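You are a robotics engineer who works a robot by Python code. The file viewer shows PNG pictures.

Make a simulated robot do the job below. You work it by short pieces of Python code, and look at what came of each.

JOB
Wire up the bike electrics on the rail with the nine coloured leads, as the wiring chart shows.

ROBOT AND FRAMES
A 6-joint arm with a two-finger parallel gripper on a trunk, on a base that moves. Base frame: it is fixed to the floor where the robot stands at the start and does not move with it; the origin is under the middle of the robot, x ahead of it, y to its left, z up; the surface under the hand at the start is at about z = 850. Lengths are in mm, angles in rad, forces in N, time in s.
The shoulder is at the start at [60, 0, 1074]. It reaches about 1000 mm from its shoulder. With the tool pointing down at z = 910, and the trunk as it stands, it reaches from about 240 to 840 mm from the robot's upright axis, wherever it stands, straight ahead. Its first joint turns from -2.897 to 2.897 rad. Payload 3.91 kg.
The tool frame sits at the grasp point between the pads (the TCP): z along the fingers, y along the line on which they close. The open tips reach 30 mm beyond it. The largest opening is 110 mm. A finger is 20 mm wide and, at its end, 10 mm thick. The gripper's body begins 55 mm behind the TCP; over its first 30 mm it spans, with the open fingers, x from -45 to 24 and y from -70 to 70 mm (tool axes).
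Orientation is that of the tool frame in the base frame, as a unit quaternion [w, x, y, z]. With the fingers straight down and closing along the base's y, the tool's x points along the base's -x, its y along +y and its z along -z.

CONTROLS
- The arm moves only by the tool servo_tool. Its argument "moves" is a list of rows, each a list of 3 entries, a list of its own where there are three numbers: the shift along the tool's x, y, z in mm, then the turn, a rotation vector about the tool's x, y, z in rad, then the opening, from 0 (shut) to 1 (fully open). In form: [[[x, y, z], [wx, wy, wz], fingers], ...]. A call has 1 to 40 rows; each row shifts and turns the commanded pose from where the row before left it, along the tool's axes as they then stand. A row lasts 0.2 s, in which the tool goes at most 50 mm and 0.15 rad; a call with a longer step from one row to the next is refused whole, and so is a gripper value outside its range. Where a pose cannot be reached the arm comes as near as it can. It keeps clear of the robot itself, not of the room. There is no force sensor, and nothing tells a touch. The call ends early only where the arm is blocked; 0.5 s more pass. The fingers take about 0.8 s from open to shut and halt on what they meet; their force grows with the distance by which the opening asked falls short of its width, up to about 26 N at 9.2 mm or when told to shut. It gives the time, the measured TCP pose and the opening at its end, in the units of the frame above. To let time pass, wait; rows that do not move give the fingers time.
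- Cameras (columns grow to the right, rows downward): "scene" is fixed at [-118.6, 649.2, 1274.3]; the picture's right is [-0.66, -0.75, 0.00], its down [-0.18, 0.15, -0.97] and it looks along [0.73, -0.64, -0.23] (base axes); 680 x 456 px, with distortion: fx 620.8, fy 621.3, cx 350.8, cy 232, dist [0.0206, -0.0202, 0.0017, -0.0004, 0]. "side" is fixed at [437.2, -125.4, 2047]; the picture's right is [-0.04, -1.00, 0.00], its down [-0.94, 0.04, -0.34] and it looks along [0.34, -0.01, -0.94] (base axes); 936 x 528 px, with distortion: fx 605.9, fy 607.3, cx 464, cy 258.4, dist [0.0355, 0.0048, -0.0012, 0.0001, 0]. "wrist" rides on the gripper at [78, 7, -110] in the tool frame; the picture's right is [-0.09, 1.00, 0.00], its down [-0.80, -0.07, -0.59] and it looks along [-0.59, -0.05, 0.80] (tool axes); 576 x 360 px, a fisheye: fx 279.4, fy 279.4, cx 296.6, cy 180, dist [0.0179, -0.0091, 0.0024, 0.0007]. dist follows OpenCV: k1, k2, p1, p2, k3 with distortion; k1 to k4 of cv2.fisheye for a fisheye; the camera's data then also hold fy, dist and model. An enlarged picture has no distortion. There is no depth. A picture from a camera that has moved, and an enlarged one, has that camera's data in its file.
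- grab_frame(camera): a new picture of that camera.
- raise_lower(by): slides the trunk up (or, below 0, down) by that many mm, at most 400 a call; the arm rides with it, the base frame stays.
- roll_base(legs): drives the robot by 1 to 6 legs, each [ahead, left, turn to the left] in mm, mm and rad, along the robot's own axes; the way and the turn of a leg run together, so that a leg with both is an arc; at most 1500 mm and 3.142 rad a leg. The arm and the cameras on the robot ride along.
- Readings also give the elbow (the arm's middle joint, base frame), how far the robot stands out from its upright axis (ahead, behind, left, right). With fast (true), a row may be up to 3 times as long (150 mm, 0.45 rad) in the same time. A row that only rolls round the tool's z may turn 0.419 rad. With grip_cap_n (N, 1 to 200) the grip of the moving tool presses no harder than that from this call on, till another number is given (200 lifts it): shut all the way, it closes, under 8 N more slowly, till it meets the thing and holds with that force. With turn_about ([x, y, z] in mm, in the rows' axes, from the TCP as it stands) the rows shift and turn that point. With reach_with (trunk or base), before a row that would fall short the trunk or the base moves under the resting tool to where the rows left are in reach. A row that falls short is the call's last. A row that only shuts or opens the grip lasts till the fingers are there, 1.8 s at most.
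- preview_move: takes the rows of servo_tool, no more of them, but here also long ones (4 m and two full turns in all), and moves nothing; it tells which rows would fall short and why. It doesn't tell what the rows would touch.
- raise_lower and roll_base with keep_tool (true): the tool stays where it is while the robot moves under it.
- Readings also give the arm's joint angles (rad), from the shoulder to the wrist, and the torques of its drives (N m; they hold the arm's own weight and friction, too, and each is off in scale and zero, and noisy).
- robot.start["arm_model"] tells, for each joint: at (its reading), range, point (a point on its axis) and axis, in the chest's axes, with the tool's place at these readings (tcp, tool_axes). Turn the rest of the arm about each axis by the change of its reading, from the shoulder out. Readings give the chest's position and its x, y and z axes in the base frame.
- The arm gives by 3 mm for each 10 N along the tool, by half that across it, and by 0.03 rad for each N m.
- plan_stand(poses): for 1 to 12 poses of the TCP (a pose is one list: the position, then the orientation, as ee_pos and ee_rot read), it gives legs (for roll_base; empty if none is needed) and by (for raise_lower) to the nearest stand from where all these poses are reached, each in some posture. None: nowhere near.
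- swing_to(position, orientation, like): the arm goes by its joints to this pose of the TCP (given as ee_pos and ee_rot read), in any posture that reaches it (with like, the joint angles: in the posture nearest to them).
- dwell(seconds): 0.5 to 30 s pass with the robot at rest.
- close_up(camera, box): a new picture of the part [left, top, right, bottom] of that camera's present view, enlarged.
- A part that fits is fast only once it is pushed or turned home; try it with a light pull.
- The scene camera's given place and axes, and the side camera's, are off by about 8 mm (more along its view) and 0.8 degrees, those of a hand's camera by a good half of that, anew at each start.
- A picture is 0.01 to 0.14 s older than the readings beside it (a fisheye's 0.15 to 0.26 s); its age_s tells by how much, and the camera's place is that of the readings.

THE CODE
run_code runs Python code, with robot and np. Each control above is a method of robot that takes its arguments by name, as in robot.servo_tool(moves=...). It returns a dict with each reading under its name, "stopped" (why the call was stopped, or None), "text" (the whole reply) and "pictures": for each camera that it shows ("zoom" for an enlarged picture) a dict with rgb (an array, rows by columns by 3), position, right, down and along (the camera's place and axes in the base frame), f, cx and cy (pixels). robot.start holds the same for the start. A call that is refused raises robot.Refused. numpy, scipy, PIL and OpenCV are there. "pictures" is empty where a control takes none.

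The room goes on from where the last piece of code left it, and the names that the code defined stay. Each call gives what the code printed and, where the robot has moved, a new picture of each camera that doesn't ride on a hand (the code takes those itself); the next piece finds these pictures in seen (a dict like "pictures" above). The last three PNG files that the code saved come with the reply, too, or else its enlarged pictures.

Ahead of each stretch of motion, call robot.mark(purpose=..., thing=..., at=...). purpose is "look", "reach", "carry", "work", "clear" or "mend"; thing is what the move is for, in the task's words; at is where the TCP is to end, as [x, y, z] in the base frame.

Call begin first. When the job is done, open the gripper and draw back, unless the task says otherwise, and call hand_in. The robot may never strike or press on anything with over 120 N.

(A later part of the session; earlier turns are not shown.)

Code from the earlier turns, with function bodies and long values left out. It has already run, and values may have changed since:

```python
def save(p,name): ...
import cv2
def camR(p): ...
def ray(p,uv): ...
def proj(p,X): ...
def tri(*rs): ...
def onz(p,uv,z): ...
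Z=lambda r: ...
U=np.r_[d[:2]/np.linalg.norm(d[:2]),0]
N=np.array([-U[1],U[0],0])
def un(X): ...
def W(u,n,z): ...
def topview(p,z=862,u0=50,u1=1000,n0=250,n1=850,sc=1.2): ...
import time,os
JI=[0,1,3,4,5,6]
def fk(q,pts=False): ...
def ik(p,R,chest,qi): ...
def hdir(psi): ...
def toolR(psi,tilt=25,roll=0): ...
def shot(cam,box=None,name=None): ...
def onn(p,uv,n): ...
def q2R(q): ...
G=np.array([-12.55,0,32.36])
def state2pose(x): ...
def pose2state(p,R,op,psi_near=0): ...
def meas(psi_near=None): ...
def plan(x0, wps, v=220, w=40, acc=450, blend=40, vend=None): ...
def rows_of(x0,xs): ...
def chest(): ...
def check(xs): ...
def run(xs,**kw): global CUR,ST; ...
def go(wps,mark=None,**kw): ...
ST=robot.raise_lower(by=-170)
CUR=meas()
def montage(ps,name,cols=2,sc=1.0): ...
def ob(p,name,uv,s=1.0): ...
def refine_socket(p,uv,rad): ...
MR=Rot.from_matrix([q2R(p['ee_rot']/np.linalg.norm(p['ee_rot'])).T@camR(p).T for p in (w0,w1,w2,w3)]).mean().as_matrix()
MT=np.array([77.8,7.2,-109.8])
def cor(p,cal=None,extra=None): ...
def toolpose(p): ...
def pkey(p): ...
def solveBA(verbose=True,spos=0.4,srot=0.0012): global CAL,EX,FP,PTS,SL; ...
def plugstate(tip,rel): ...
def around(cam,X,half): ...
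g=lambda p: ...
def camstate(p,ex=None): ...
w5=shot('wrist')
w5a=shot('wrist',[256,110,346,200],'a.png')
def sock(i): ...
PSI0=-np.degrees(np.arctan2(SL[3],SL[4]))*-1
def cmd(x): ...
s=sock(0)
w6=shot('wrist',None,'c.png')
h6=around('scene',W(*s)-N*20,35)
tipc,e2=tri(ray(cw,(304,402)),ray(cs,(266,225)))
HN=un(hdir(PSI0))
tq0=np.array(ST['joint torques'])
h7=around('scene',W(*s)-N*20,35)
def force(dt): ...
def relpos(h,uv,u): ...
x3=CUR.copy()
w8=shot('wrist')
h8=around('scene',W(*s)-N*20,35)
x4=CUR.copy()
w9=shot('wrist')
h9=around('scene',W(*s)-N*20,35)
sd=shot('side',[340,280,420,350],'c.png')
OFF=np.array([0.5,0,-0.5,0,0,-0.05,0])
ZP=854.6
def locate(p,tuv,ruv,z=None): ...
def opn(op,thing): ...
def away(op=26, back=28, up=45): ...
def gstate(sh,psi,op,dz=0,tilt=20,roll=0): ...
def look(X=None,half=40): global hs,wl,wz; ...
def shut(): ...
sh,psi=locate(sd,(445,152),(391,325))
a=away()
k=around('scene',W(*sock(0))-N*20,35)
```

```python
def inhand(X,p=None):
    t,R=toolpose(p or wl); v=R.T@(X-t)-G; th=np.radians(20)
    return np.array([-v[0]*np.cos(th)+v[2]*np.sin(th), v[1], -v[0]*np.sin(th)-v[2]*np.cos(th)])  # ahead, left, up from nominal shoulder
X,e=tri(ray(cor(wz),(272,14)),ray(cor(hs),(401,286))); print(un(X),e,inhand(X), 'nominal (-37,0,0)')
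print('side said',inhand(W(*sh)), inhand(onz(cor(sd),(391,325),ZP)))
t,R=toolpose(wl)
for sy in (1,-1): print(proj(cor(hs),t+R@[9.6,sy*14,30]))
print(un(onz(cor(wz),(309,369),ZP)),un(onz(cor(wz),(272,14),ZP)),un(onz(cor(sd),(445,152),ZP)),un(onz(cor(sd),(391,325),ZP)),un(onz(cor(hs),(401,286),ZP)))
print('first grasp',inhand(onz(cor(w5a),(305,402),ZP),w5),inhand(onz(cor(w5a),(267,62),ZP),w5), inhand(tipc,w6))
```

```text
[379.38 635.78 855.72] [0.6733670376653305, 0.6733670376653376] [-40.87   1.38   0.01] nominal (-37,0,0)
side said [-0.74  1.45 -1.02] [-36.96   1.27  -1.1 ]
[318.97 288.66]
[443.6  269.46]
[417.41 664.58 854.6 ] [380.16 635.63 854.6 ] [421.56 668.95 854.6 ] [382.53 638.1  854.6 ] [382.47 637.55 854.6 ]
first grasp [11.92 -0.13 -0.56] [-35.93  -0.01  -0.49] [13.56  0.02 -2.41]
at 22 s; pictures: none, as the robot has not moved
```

```python
x=CUR.copy(); x[:3]+=un(hdir(CUR[3]))*-3.8+[0,0,-0.4]; c=x.copy(); c[6]=0
run(list(plan(CUR,[x],v=40,acc=200))+[c]); time.sleep(0.3)
wg=shot('wrist',[256,110,346,200],'b.png')
def pre(i,gap=7,roll=0): s=sock(i); return cmd([s[0]+HN[0]*-(14+gap),s[1]-14-gap,s[2]+0.8,PSI0,20,roll,0])
s=sock(1)
go([cmd([400,655,890,-42,20,0,0]),cmd([s[0]+22,s[1]-50,s[2]+4,-3,20,0,0]),pre(1)],mark=('carry','green lead to BATTERY NEG'),v=150,blend=[30,40])
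look(half=35)
```

```text
t 23.5 rows 3 at [409.22 659.17 855.29 -51.49  20.    -0.04  10.4 ] err [ 1.75  0.96  0.59  0.18  0.   -0.09]
t 26.0 rows 10 at [210.61 709.38 895.2    0.4   19.8    0.1   10.4 ] err [ 0.37 -0.19  0.99 -0.03 -0.2   0.05]
cam-cmd [ 1.8  -0.74 -0.35 -0.14 -0.24  0.01] opening 10.4
at 26 s; pictures: scene, side, b.png, a.png
```

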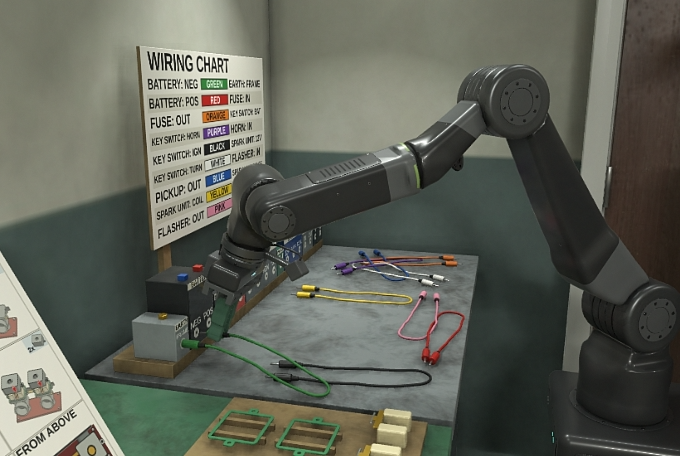

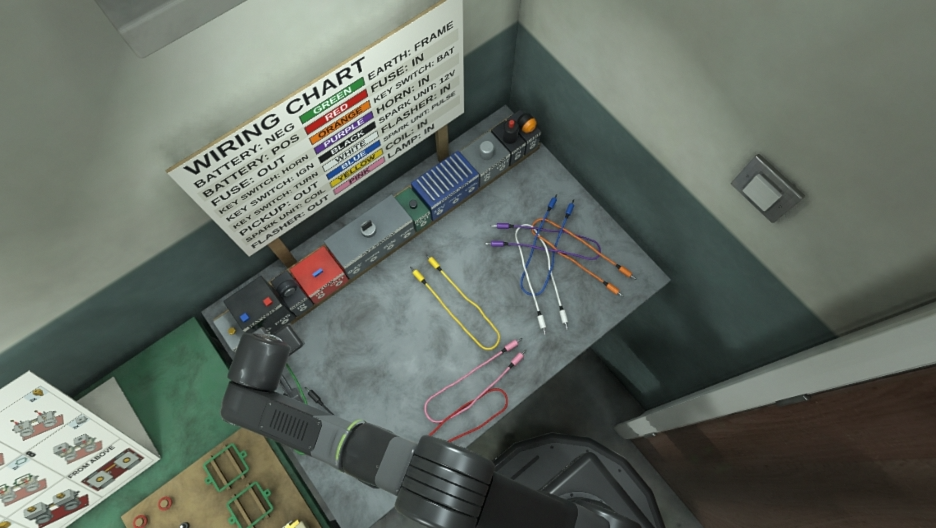

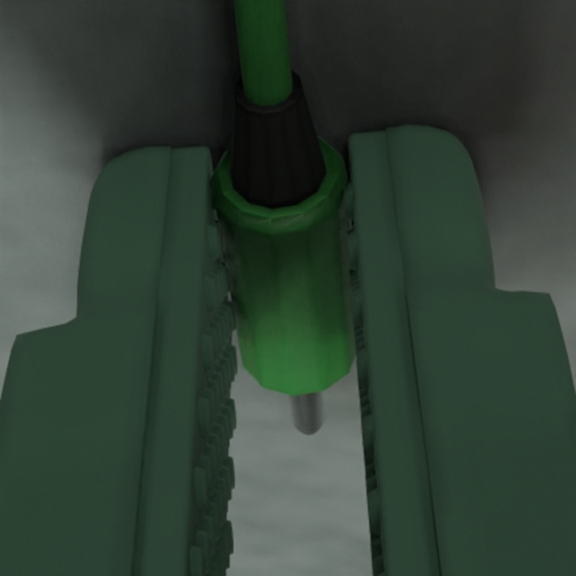

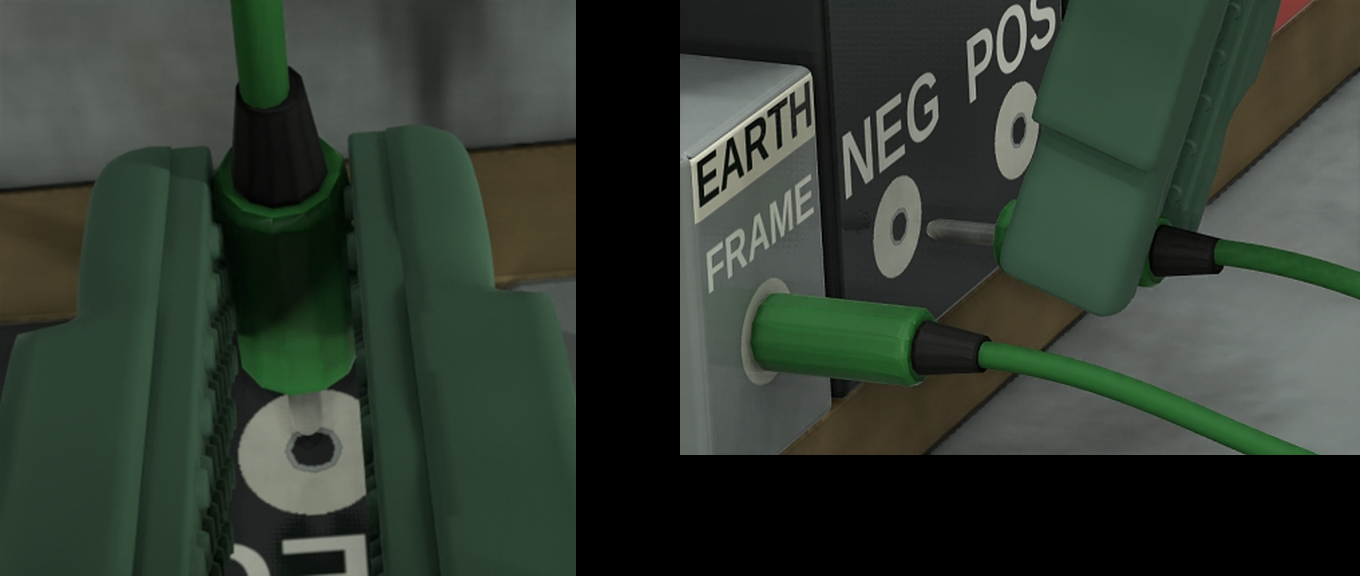

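```python
def pinned(p,i,huv):   # camera shifted so that the hole's ray passes through the known socket
    c=cor(p); o,d=ray(c,huv); X=PTS[f'S{i}']; e=(X-o)-d*((X-o)@d); c['position']=o+e; return c,e
def align(i,hw,tw,hsn=None,ts=None,rw=None,rs=None):
    cw,e=pinned(wz,i,hw); cs,e2=pinned(hs,i,hsn) if hsn is not None else (cor(hs),np.zeros(3))
    T,res=tri(ray(cw,tw),ray(cs,ts)); d=sock(i)-un(T)
    print('cam shifts',un(e),un(e2),'res %.2f'%res[0],'hole-tip',d,'tip in hand',inhand(T-e))
    if rw is not None:
        Rr,_=tri(ray(cw,rw),ray(cs,rs)); v=un(T)-un(Rr); print('len %.1f yaw %.1f pitch %.1f'%(np.linalg.norm(v),np.degrees(np.arctan2(-v[0],v[1]))-PSI0,np.degrees(np.arctan2(v[2],v[1]))))
    return d
def press(d,thing,over=7.5):
    global tq0,xhome,Fp
    tq0=np.array(ST['joint torques'])
    x1=CUR.copy(); adv=max(d[1]-3.5,0.5); x1[:3]+=[d[0]-HN[0]*(d[1]-adv),adv,d[2]]
    xhome=x1.copy(); xhome[:3]+=HN*(d[1]-adv+12.8)
    xm=xhome.copy(); xm[:3]-=HN*7
    x2=xhome.copy(); x2[:3]+=HN*(over-0.8); x2[4]+=1.0
    go([x1,xm,x2],mark=('work',thing),v=28,acc=110,blend=2); time.sleep(0.3)
    Fp=force(np.array(ST['joint torques'])-tq0); m=meas(); print('push',Fp,'short of home',xhome[1]-m[1])
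def tug(thing):
    x4=xhome.copy(); x4[:3]-=HN*1.8
    go([x4],mark=('work','light pull on '+thing),v=28,acc=110); time.sleep(0.3)
    print('pull',force(np.array(ST['joint torques'])-tq0),'short of home',xhome[1]-meas()[1])
d=align(1,(314,449),(307,420),(219,227),(256,229),(265,86),(538,253))
assert abs(d[0])<2 and abs(d[2])<2
press(d,'green plug into BATTERY NEG'); wp=shot('wrist',[256,110,346,200])
tug('the green plug'); look(half=35); montage([wp,wz],'b.png')
```

```text
cam shifts [-1.13  0.17  0.2 ] [0.03 0.12 0.21] res 0.12 hole-tip [-0.39  6.19 -0.27] tip in hand [15.39 -0.14 -0.82]
len 48.5 yaw 0.2 pitch -0.8
t 27.5 rows 6 at [209.31 728.7  893.4    0.42  20.03   0.18  10.4 ] err [-0.38 -6.56 -0.55 -0.01 -0.97  0.13]
push [-0.4  17.04  2.99] short of home -0.14219897134751136
t 28.4 rows 3 at [209.44 728.68 893.34   0.47  19.89  -0.1   10.4 ] err [-0.31  1.92 -0.6   0.04 -0.11 -0.15]
pull [ 2.42 -0.35  2.74] short of home -0.12199273574685776
cam-cmd [ 0.49  0.73  0.33  0.14 -0.02  0.02] opening 10.4
at 28 s; pictures: scene, side, a.png, b.png
```

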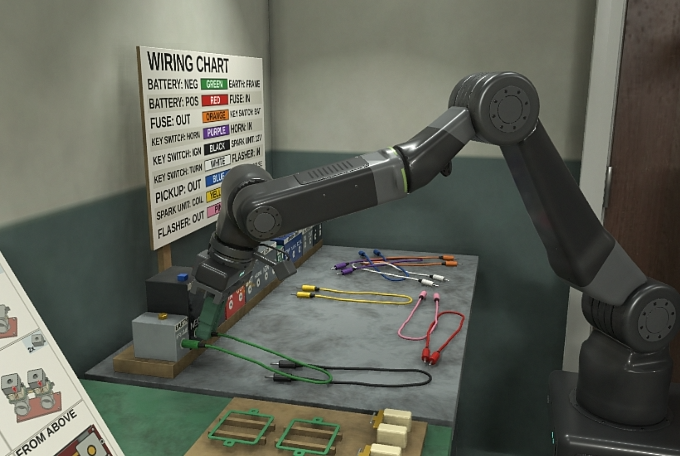

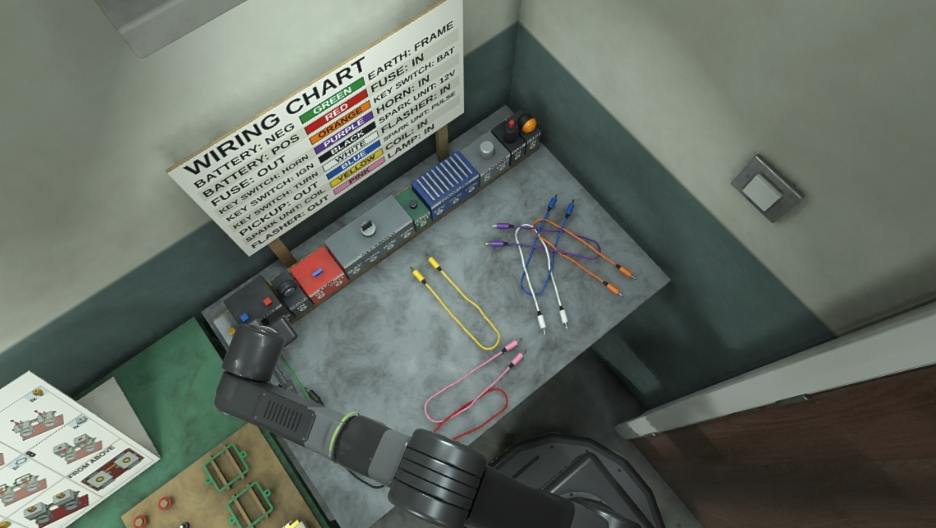

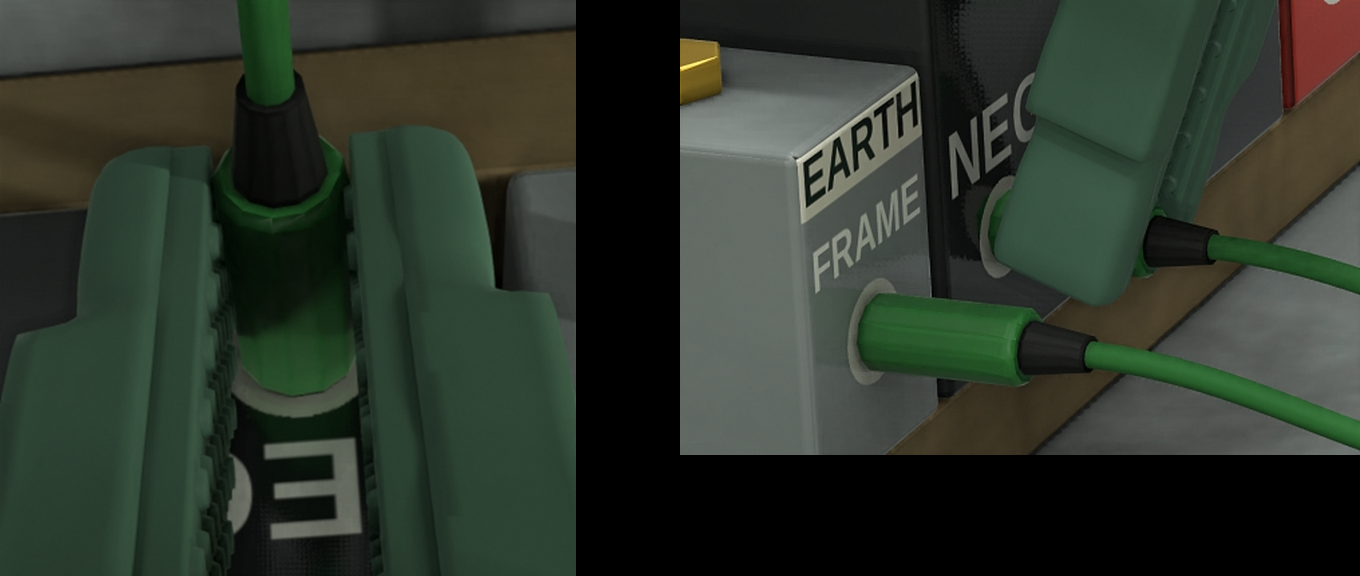

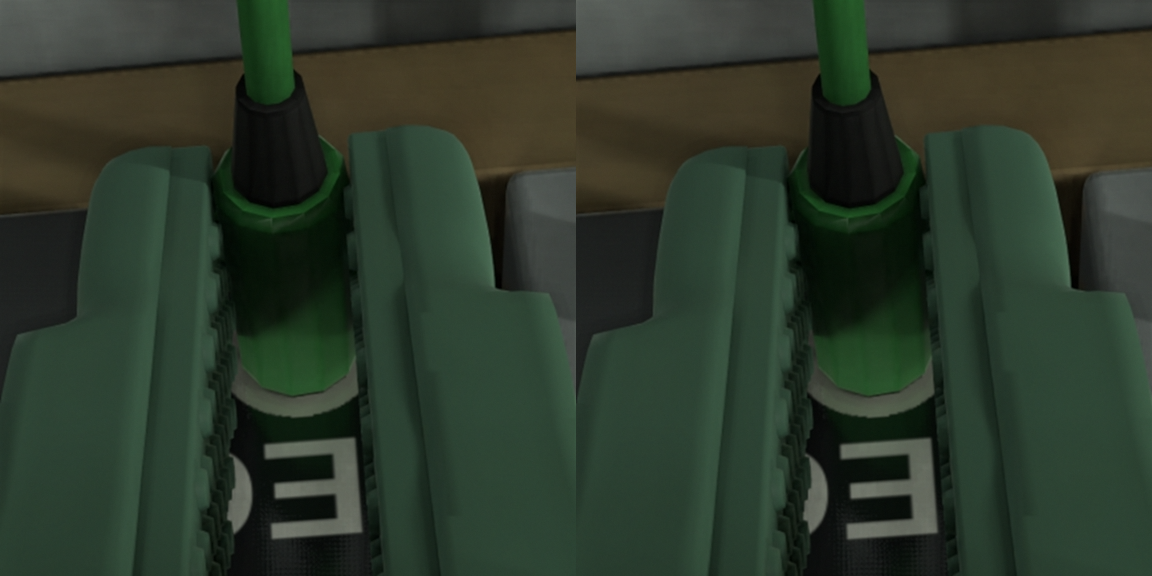

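```python
k=shot('scene',[225,325,345,400],'a.png'); k2=shot('side',[270,350,370,440],'b.png'); k3=shot('wrist',[200,0,400,130],'c.png')
```

```text
at 28 s; pictures: a.png, b.png, c.png
```

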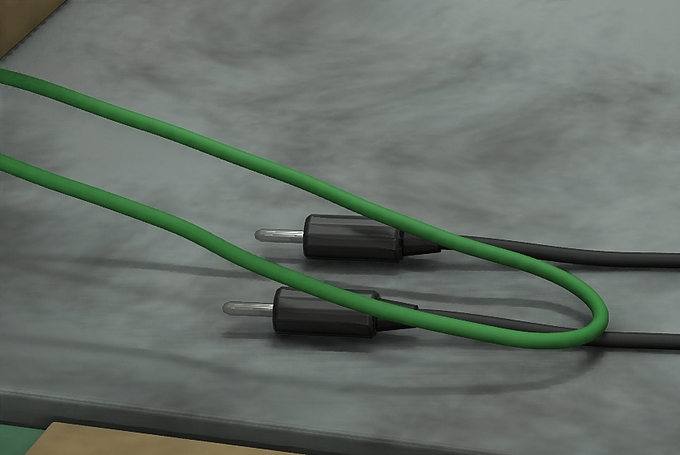

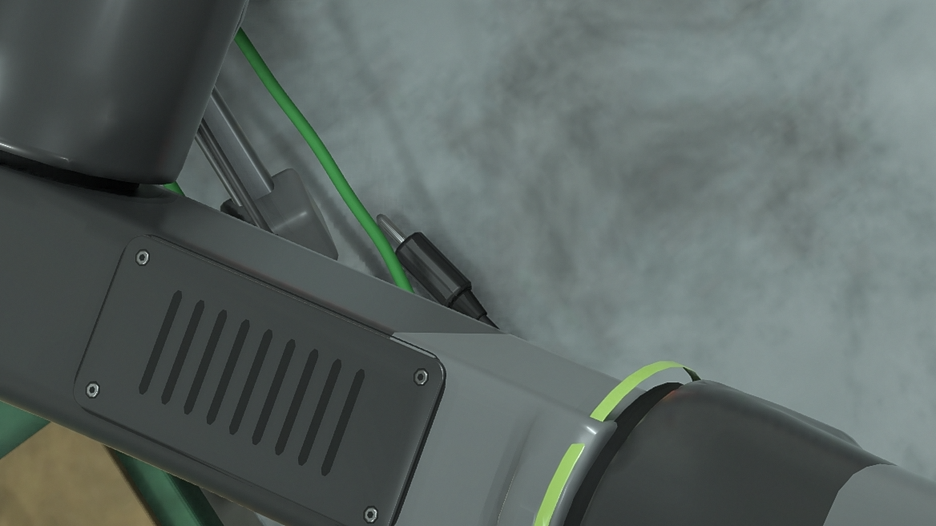

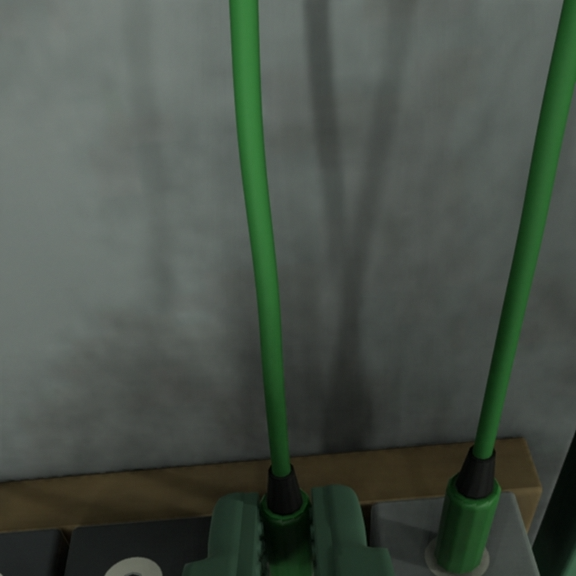

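```python
for p_,i_,uv in ():
    pass
def pkt(name):
    X=PTS[name]; return X
sd=shot('side',[398,245,462,295],'a.png')
print(proj(cor(sd),PTS['y1']),proj(cor(sd),PTS['y2']))
```

```text
[422.7   93.67] [260.   230.08]
at 28 s; pictures: a.png
```

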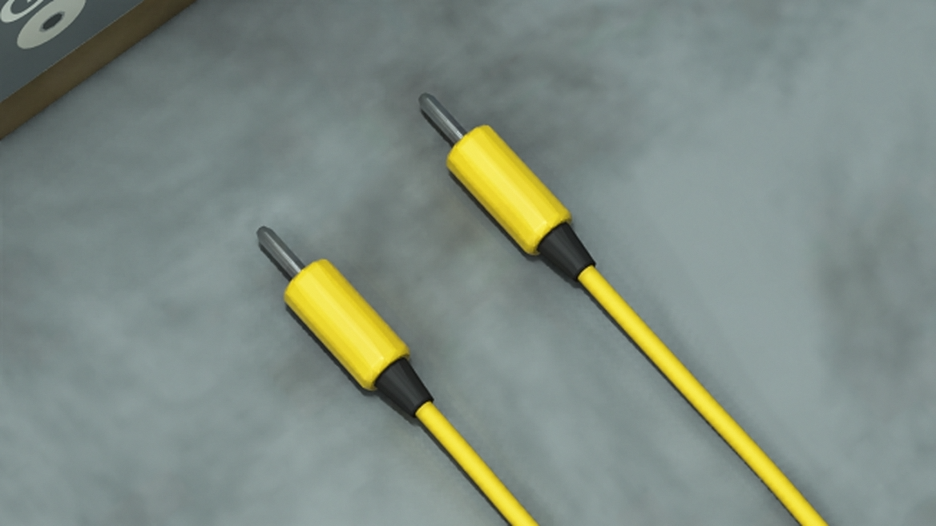

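```python
def cmdcam(p):   # wrist camera placed by the commanded pose (less noisy than one reading)
    t,R=state2pose(CUR+OFF); q=dict(p); q['position']=t+R@MT; q['right'],q['down'],q['along']=(R@MR).T; return q
def hover():
    global wl,wh,hs
    time.sleep(0.4); wl=shot('wrist'); wh=shot('wrist',[236,60,356,180]); hs=around('scene',W(*CUR[:3]),45)
    montage([wh,hs['rgb'][:,100:580]],'a.png'); print('cam-cmd',(camstate(wl)-CUR)[:6],'opening',ST['opening'])
def fromwrist(tuv,ruv,z=None):  # tuv: centre of the pin's round end, ruv: centre of the sleeve's end
    c=cor(cmdcam(wh)); z=ZP if z is None else z
    a,b=un(onz(c,tuv,z)),un(onz(c,ruv,z)); dd=a-b; L=np.linalg.norm(dd); psi=np.degrees(np.arctan2(-dd[0],dd[1])); psi+=360*np.round((CUR[3]-psi)/360)
    sh=(a+b)/2+dd/L*12.0; print('plug',sh,'psi %.1f L %.1f'%(psi,L),'shift',sh-(CUR+OFF)[:3]); return sh,psi
def grip(sh,psi,dz=-0.3,roll=0,back=0.5):
    x=gstate(sh-un(hdir(psi))*back,psi,CUR[6],dz=dz,roll=roll); c=x.copy(); c[6]=0
    run(list(plan(CUR,[x],v=60,acc=200))+[c]); print('grip',ST['opening']); assert 9<ST['opening']<12
sh,psi=locate(sd,(422,94),(586,273))
opn(26,'green plug in BATTERY NEG')
go([away(back=22,up=50),gstate(sh,psi,26,dz=70)+[-25,-8,0,0,0,0,0],gstate(sh,psi,26,dz=12)],mark=('reach','yellow lead, first plug',gstate(sh,psi,26)),v=240,blend=[35,50])
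hover()
k=shot('side',[235,335,345,440],'b.png')
```

```text
plug [561.12 675.84 854.6 ] psi 3.7 L 50.4
t 29.1 rows 1 at [210.82 725.28 895.09   0.59  19.78  -0.12  25.9 ] err [ 1.06 -1.47  1.15  0.16 -0.22 -0.17]
t 32.3 rows 12 at [561.8  676.19 867.03   3.8   20.11  -0.18  25.9 ] err [ 1.18  0.35 -0.07  0.05  0.11 -0.23]
cam-cmd [ 1.5  -0.23 -0.57 -0.03  0.14 -0.17] opening 25.9
at 32 s; pictures: scene, side, a.png, b.png
```

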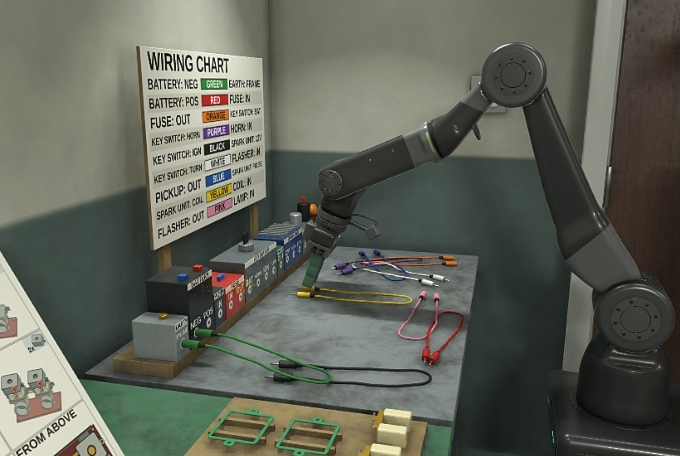

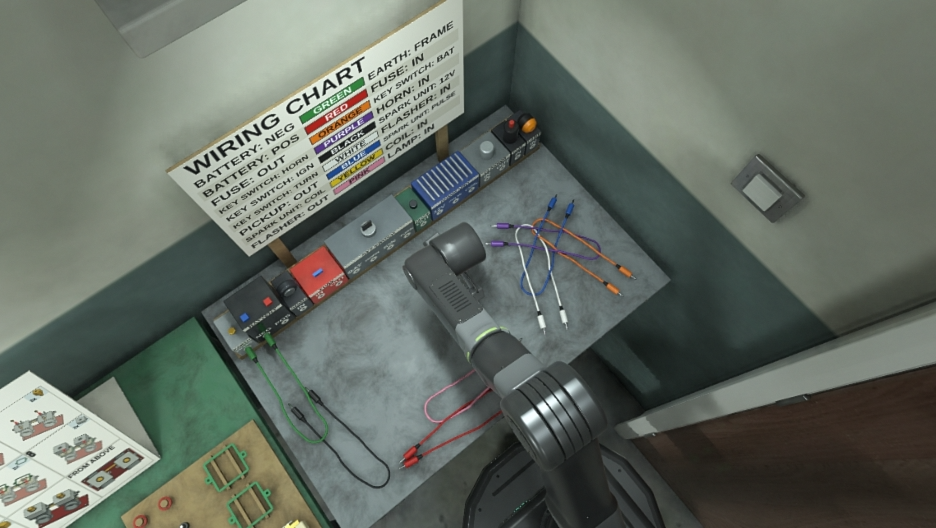

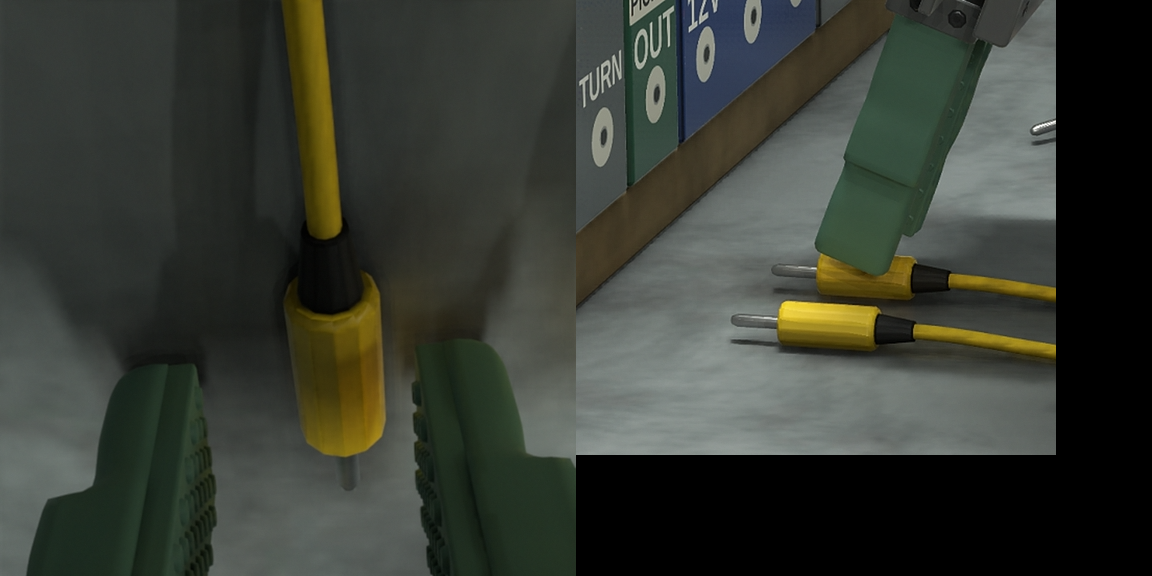

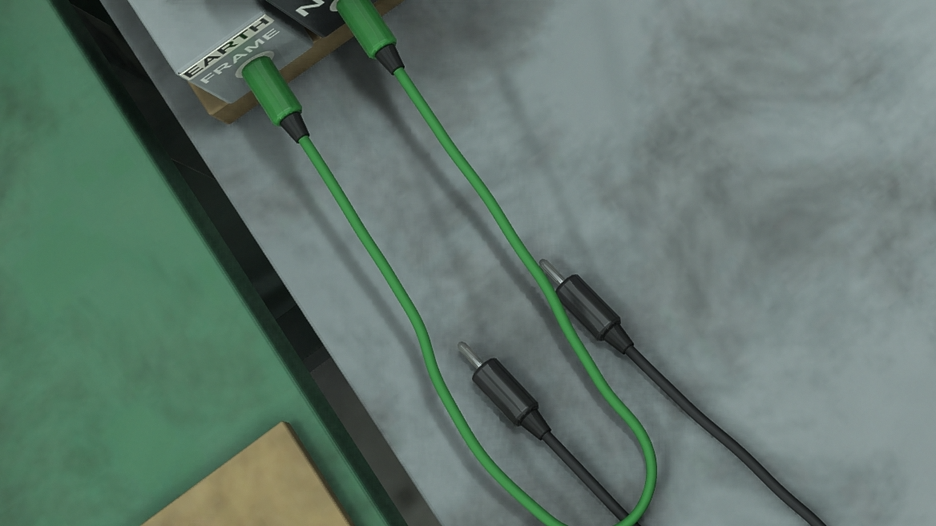

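```python
sh,psi=fromwrist((348,482),(323,229)); print(un(tri(ray(cor(cmdcam(wh)),(323,229)),ray(cor(hs),(950-576+100,281)))[0]))
assert np.linalg.norm((sh-CUR[:3])[:2])<6
grip(sh,psi); time.sleep(0.3); wg=shot('wrist',[256,110,346,200])
s=sock(16)
go([cmd([572,668,925,0,20,0,0]),cmd([700,665,955,-8,20,0,0]),cmd([s[0]-8,s[1]-52,s[2]+22,-3,20,0,0]),pre(16)],mark=('carry','yellow lead to COIL IN'),v=160,blend=[40,60,35])
look(half=30)
```

```text
plug [557.2  676.37 854.6 ] psi 4.4 L 48.7 shift [ -3.92   0.53 -12.  ]
[560.03 638.53 855.93]
t 33.9 rows 4 at [556.86 674.9  855.25   4.32  20.16  -0.2   10.4 ] err [ 0.12 -0.98  0.45 -0.04  0.16 -0.25]
grip 10.4
t 37.2 rows 14 at [843.08 713.99 894.82   0.31  19.84  -0.02  10.4 ] err [ 0.48 -0.02  0.49 -0.12 -0.16 -0.07]
cam-cmd [ 2.95 -0.34 -1.2  -0.15 -0.01  0.14] opening 10.4
at 37 s; pictures: scene, side, a.png
```

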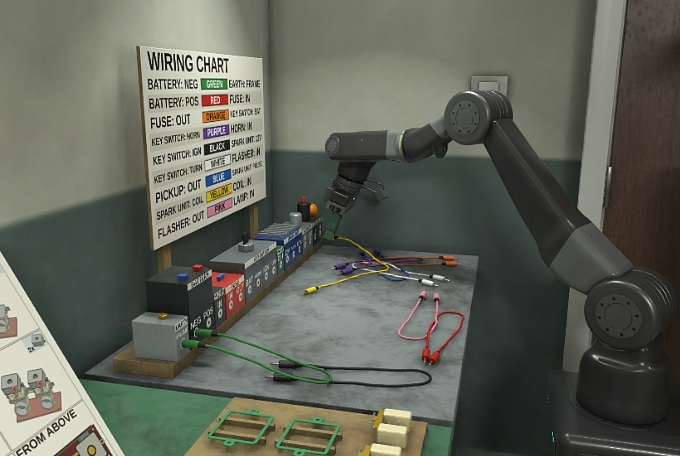

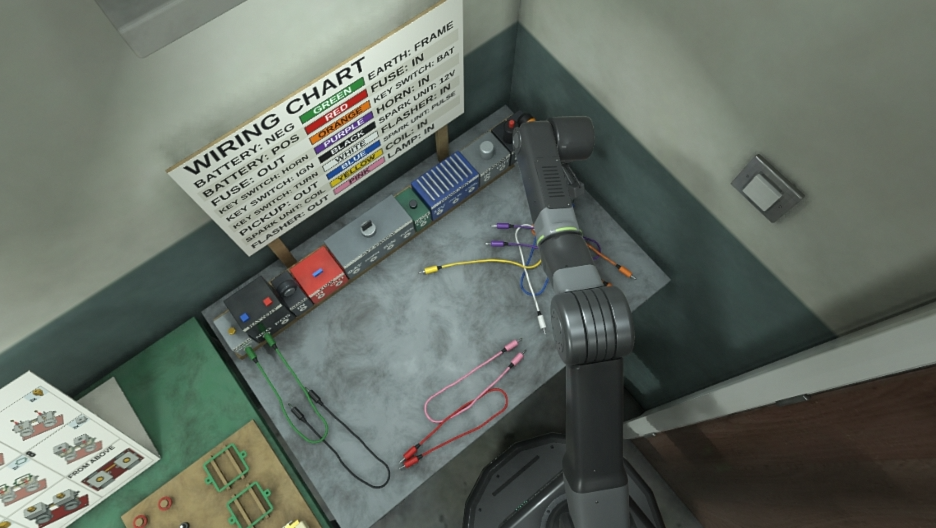

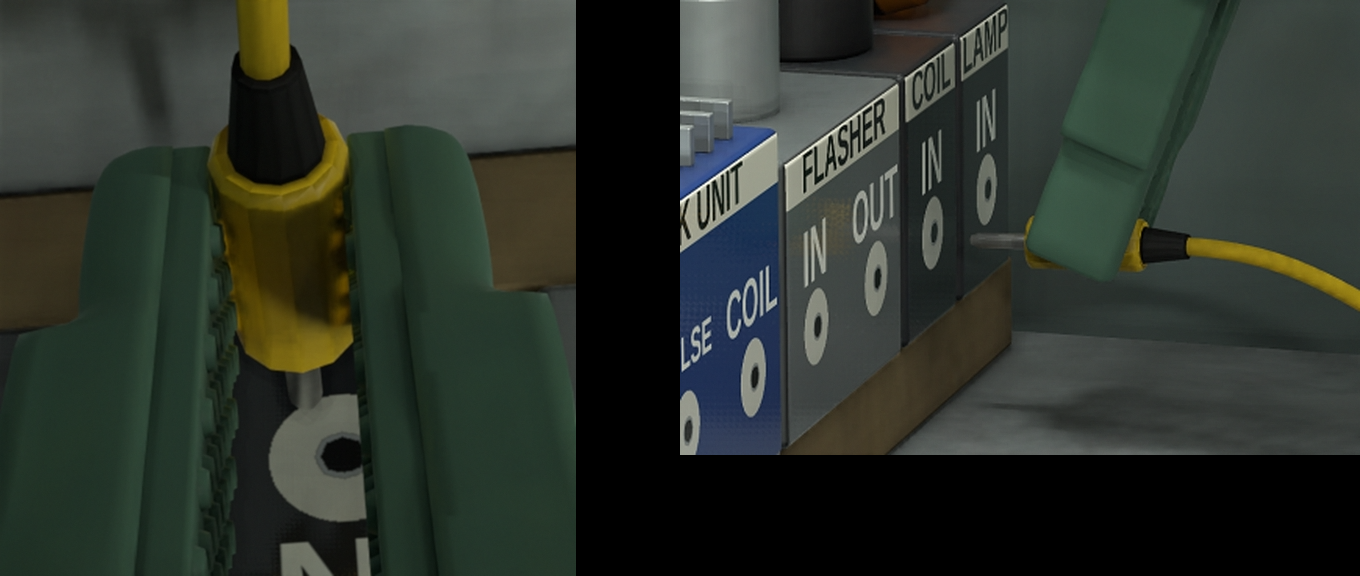

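```python
def addsockets(idx,p=None):
    p=p or wl; c=cor(p)
    for i in idx:
        uv=proj(c,PTS[f'S{i}']); z=shot('wrist',[uv[0]-40,uv[1]-40,uv[0]+40,uv[1]+40]); uv=proj(cor(z),PTS[f'S{i}'])
        g=cv2.cvtColor(z['rgb'],cv2.COLOR_RGB2GRAY).astype(np.float32); g=cv2.GaussianBlur(g,(0,0),1.2)
        x,y=int(uv[0]),int(uv[1]); r=120; x0,y0=max(x-r,0),max(y-r,0); P=g[y0:y+r,x0:x+r]
        t,_=cv2.threshold(P.astype(np.uint8),0,255,cv2.THRESH_OTSU); m=(P>t).astype(np.uint8)
        cs,hh=cv2.findContours(m,cv2.RETR_CCOMP,cv2.CHAIN_APPROX_NONE); best=None
        for k,cn in enumerate(cs):
            if hh[0][k][3]>=0 and len(cn)>30:
                M=cv2.moments(cn); cc=np.array([M['m10'],M['m01']])/M['m00']+[x0,y0]; dd=np.linalg.norm(cc-uv)
                if best is None or dd<best[0]: best=(dd,cc)
        if best and best[0]<55: ob(z,f'S{i}',best[1],1.0); print(i,best[1]-uv,end='; ')
addsockets([13,14,15,17])
ob(wz,'S16',(342,454),1.0); ob(hs,'S16',(254,233),0.7)
solveBA(verbose=False,spos=0.6,srot=0.002); print(sock(0),sock(17), camstate(wl,EX[pkey(wl)])-CUR)
PSI0=np.degrees(np.arctan2(SL[3],SL[4])); HN=un(hdir(PSI0))
d=align(16,(342,454),(304,397),(254,233),(298,240),(264,61),(508,246))
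```

```text
13 [ 6.1  -1.32]; 14 [ 7.65 -0.66]; 15 [8.57 0.02]; 17 [7.04 1.29]; side [ 1.34  0.48 -1.16] [ 0.17 -0.26  0.1 ]
scene [-5.75  5.52 -0.63] [-0.09 -0.42 -0.43]
wrist [-2.3  -1.04 -0.47] [-0.16 -0.31  0.12]
sock [168.47 730.05 893.01   0.29  42.12   0.01] sd [0.47 0.58 0.59 0.04 0.05 0.02] finger [ 9.64  0.96 29.99] sd wrist [0.22 0.4  0.59] [0.12 0.07 0.06]
[168.47 730.05 893.01] [884.52 735.05 893.19] [ 3.13 -0.32 -1.34 -0.19 -0.02  0.1  10.4 ]
cam shifts [ 0.16 -0.04 -0.06] [0.05 0.15 0.38] res 0.18 hole-tip [-3.46  8.99  1.68] tip in hand [12.13 -0.21 -1.56]
len 48.3 yaw -0.1 pitch -1.8
at 37 s; pictures: 141_zoom.png, 142_zoom.png, 143_zoom.png
```

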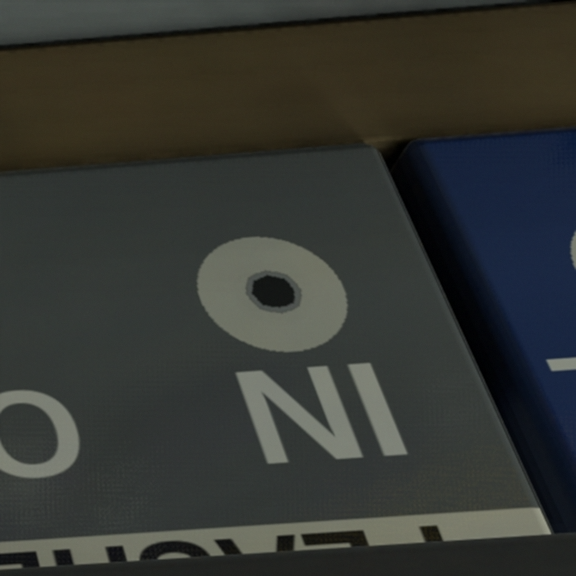

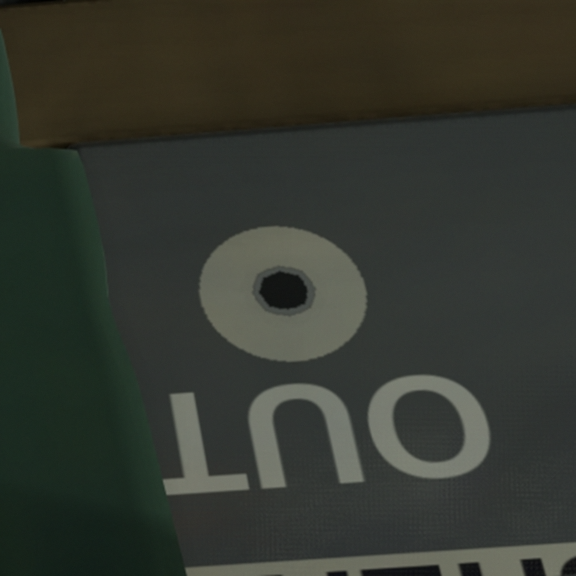

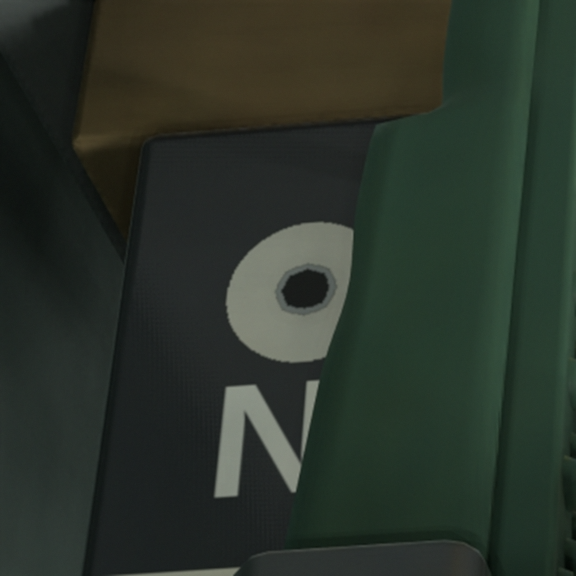

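```python
DOFF=[(168,709,0.45,-0.14,-0.37),(210,709,1.2,0,0),(380,596,1.0,-0.1,-1.8),(411,660,1.9,-0.7,0.4),(560,676,1.5,-0.2,-0.6),(843,714,3.1,-0.3,-1.3)]
def offat(x):
    D=np.array(DOFF); A=np.c_[np.ones(len(D)),(D[:,0]-500)/300,(D[:,1]-650)/300]
    co=np.linalg.solve(A.T@A+np.diag([0,0.1,0.3]),A.T@D[:,2:]); return np.r_[np.array([1,(x[0]-500)/300,(x[1]-650)/300])@co,0,0,0,0]
def cmd(x): return np.array(x,float)-offat(x)
def logoff(): e=camstate(wl)-CUR; DOFF.append((CUR[0],CUR[1],*e[:3])); return e
def fromwrist(tuv,ruv,z=None):
    global OFF
    e=camstate(wl)-CUR; m=offat(CUR); OFF=m.copy(); OFF[:3]=(m[:3]*2+e[:3])/3
    c=cor(cmdcam(wh)); z=ZP if z is None else z
    a,b=un(onz(c,tuv,z)),un(onz(c,ruv,z)); dd=a-b; L=np.linalg.norm(dd); psi=np.degrees(np.arctan2(-dd[0],dd[1])); psi+=360*np.round((CUR[3]-psi)/360)
    sh=(a+b)/2+dd/L*12.0; print('plug',sh,'psi %.1f L %.1f'%(psi,L),'shift',sh-(CUR+OFF)[:3]); logoff(); return sh-OFF[:3]+m[:3],psi
def press(d,thing,over=7.5,dt=0):
    global tq0,xhome,Fp
    tq0=np.array(ST['joint torques'])
    x1=CUR.copy(); adv=max(d[1]-4,0.5); x1[:3]+=[d[0]-HN[0]*(d[1]-adv),adv,d[2]-0.21*dt]; x1[4]+=dt
    xhome=x1.copy(); xhome[:3]+=HN*(d[1]-adv+12.8)
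    xm=xhome.copy(); xm[:3]-=HN*7
    x2=xhome.copy(); x2[:3]+=HN*(over-0.8); x2[4]+=1.0
    go([x1,xm,x2],mark=('work',thing),v=26,w=8,acc=100,blend=1.5); time.sleep(0.3)
    Fp=force(np.array(ST['joint torques'])-tq0); m=meas(); print('push',Fp,'short of home',xhome[1]-m[1]); return xhome[1]-m[1]
sh_=press(d,'yellow plug into COIL IN',dt=0.8)
if sh_<2.5: tug('the yellow plug')
look(half=30)
sd=shot('side',[400,235,480,295],'b.png')
```

```text
t 39.0 rows 8 at [840.76 735.51 893.83   0.57  20.62  -0.46  10.4 ] err [ 1.76 -6.99 -2.01  0.14 -1.18 -0.51]
push [ 3.49 15.73  0.83] short of home 0.28519086787184733
t 39.8 rows 3 at [840.69 735.86 893.89   0.54  21.    -0.1   10.4 ] err [ 1.63  1.86 -1.95  0.11  0.2  -0.15]
pull [-1.2  -2.21  1.14] short of home -0.060880293249397255
cam-cmd [ 1.59  2.78 -1.65 -0.02  0.26 -0.2 ] opening 10.4
at 40 s; pictures: scene, side, a.png, b.png
```

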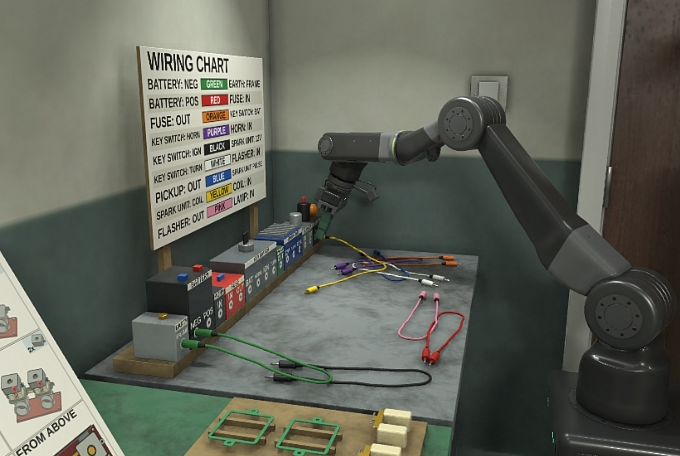

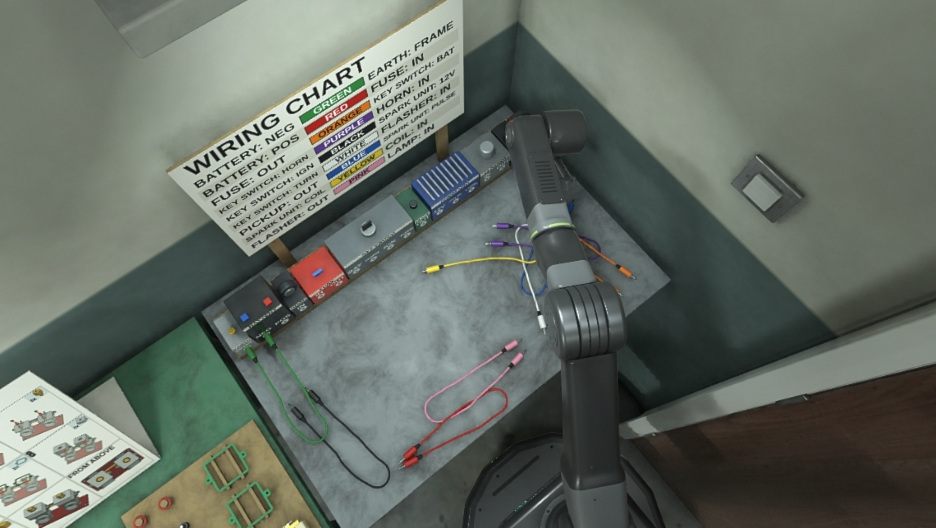

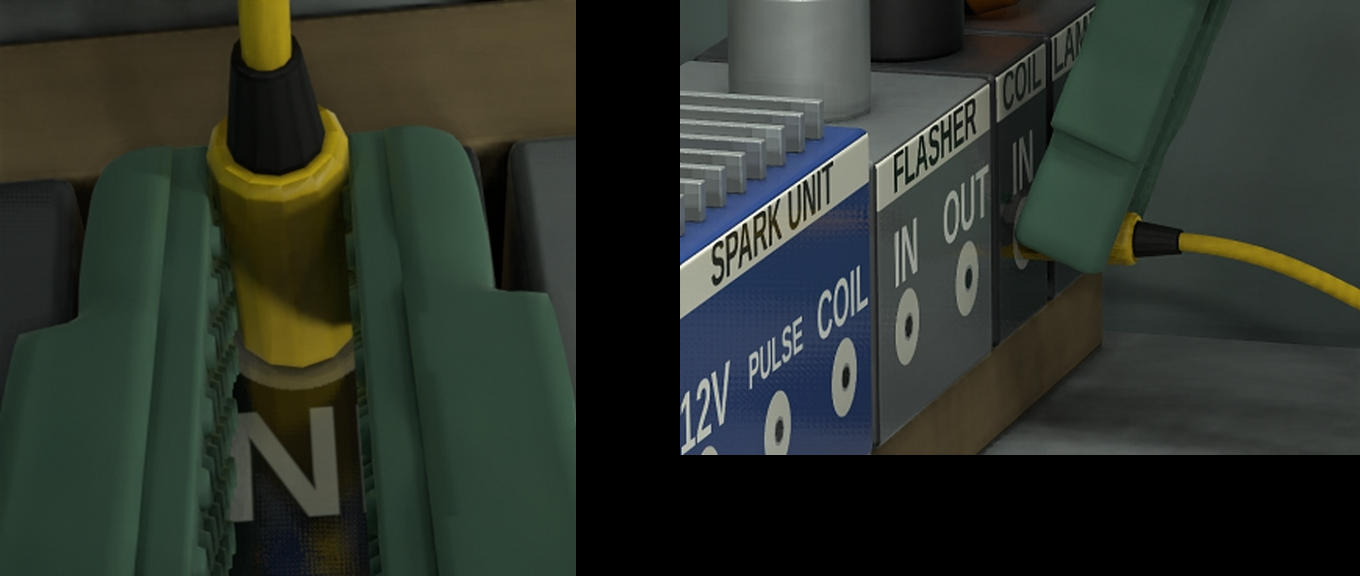

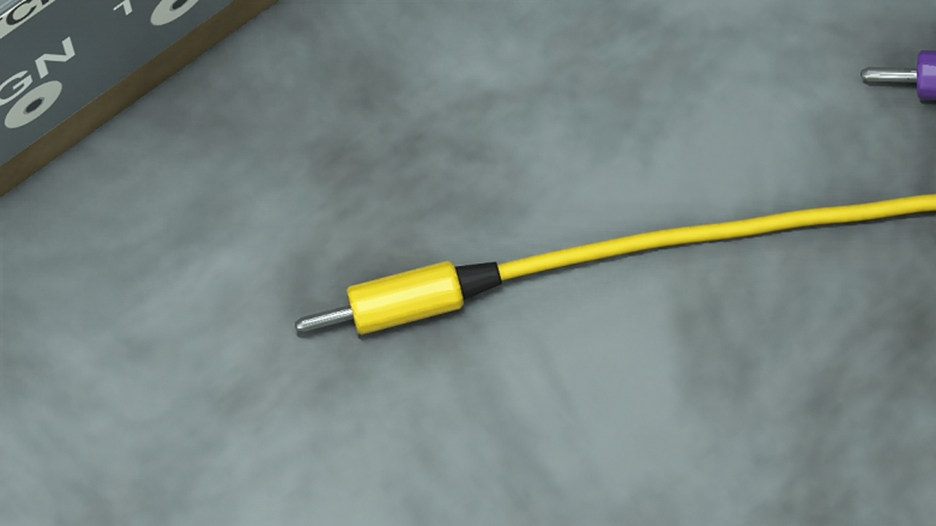

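```python
sh,psi=locate(sd,(296,328),(499,274))
opn(26,'yellow plug in COIL IN')
go([away(back=25,up=50),gstate(sh,psi,26,dz=72)+[25,-8,0,-8,0,0,0],gstate(sh,psi,26,dz=12)],mark=('reach','yellow lead, second plug',gstate(sh,psi,26)),v=240,w=42,blend=[35,50])
hover()
k=shot('side',[470,130,650,345],'b.png')
```

```text
plug [539.66 657.95 854.6 ] psi 68.1 L 49.8
t 40.6 rows 1 at [839.3  735.08 894.37   0.35  20.47  -0.06  25.7 ] err [ 0.24  1.08 -1.47 -0.08 -0.33 -0.11]
t 43.5 rows 12 at [537.08 657.19 866.27  68.09  19.95  -0.19  25.7 ] err [-0.72 -1.04 -1.15 -0.06 -0.05 -0.19]
cam-cmd [ 0.98 -0.22 -1.19 -0.28  0.01 -0.14] opening 25.7
at 43 s; pictures: scene, side, a.png, b.png
```

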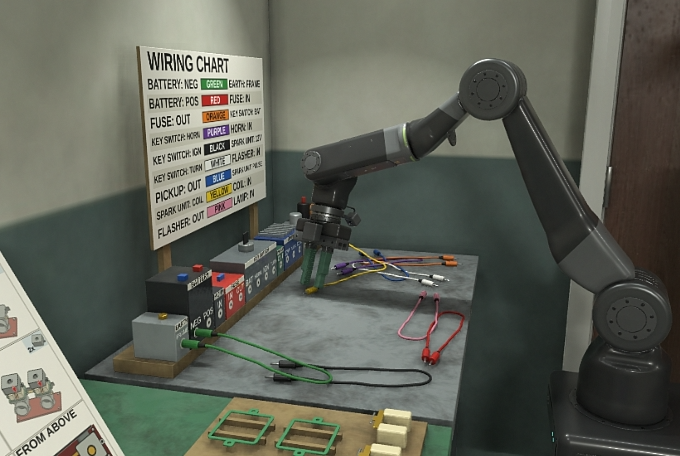

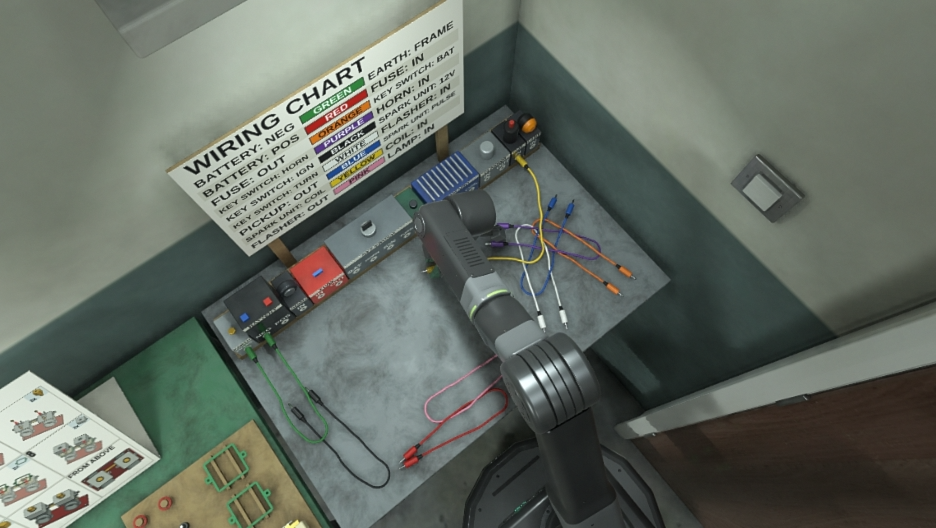

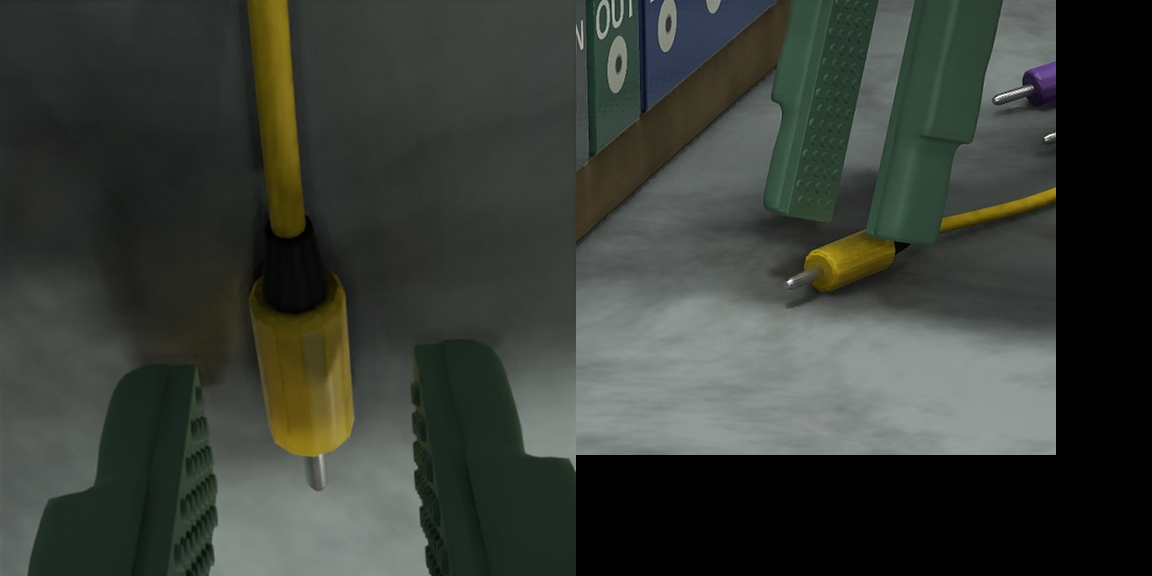

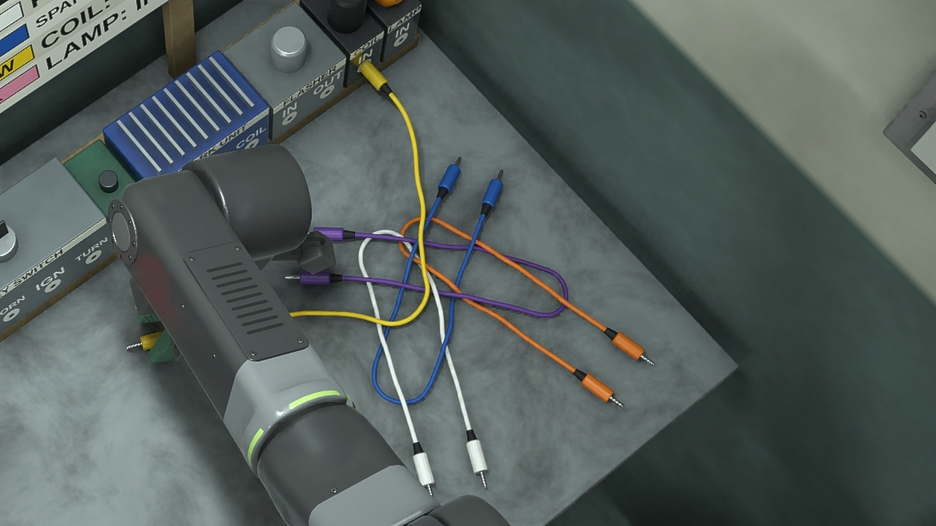

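```python
sh,psi=fromwrist((317,481),(288,227))
assert np.linalg.norm((sh-CUR[:3])[:2])<6
def grip(sh,psi,dz=-0.6,roll=0,back=1.5):
    x=gstate(sh-un(hdir(psi))*back,psi,CUR[6],dz=dz,roll=roll); c=x.copy(); c[6]=0
    run(list(plan(CUR,[x],v=60,acc=200))+[c]); print('grip',ST['opening']); assert 9<ST['opening']<12
grip(sh,psi)
s=sock(13)
go([cmd([555,655,915,58,20,0,0]),cmd([680,655,945,25,20,0,0]),cmd([s[0]+50,s[1]-68,s[2]+25,14,20,0,0]),pre(13)],mark=('carry','yellow lead to SPARK UNIT COIL'),v=160,blend=[40,60,35])
look(half=30); e=logoff()
```

```text
plug [539.7  658.46 854.6 ] psi 68.1 L 48.5 shift [  0.34   0.49 -11.88]
t 45.0 rows 4 at [538.93 656.96 856.19  67.92  20.03  -0.13  10.7 ] err [-0.74 -1.19  1.18 -0.19  0.03 -0.13]
grip 10.7
t 47.8 rows 12 at [713.9  712.62 893.75   0.34  19.66  -0.2   10.7 ] err [ 0.01 -0.56 -1.22 -0.06 -0.34 -0.2 ]
cam-cmd [ 0.76  1.22 -0.88  0.02 -0.31 -0.07] opening 10.7
at 48 s; pictures: scene, side, a.png
```

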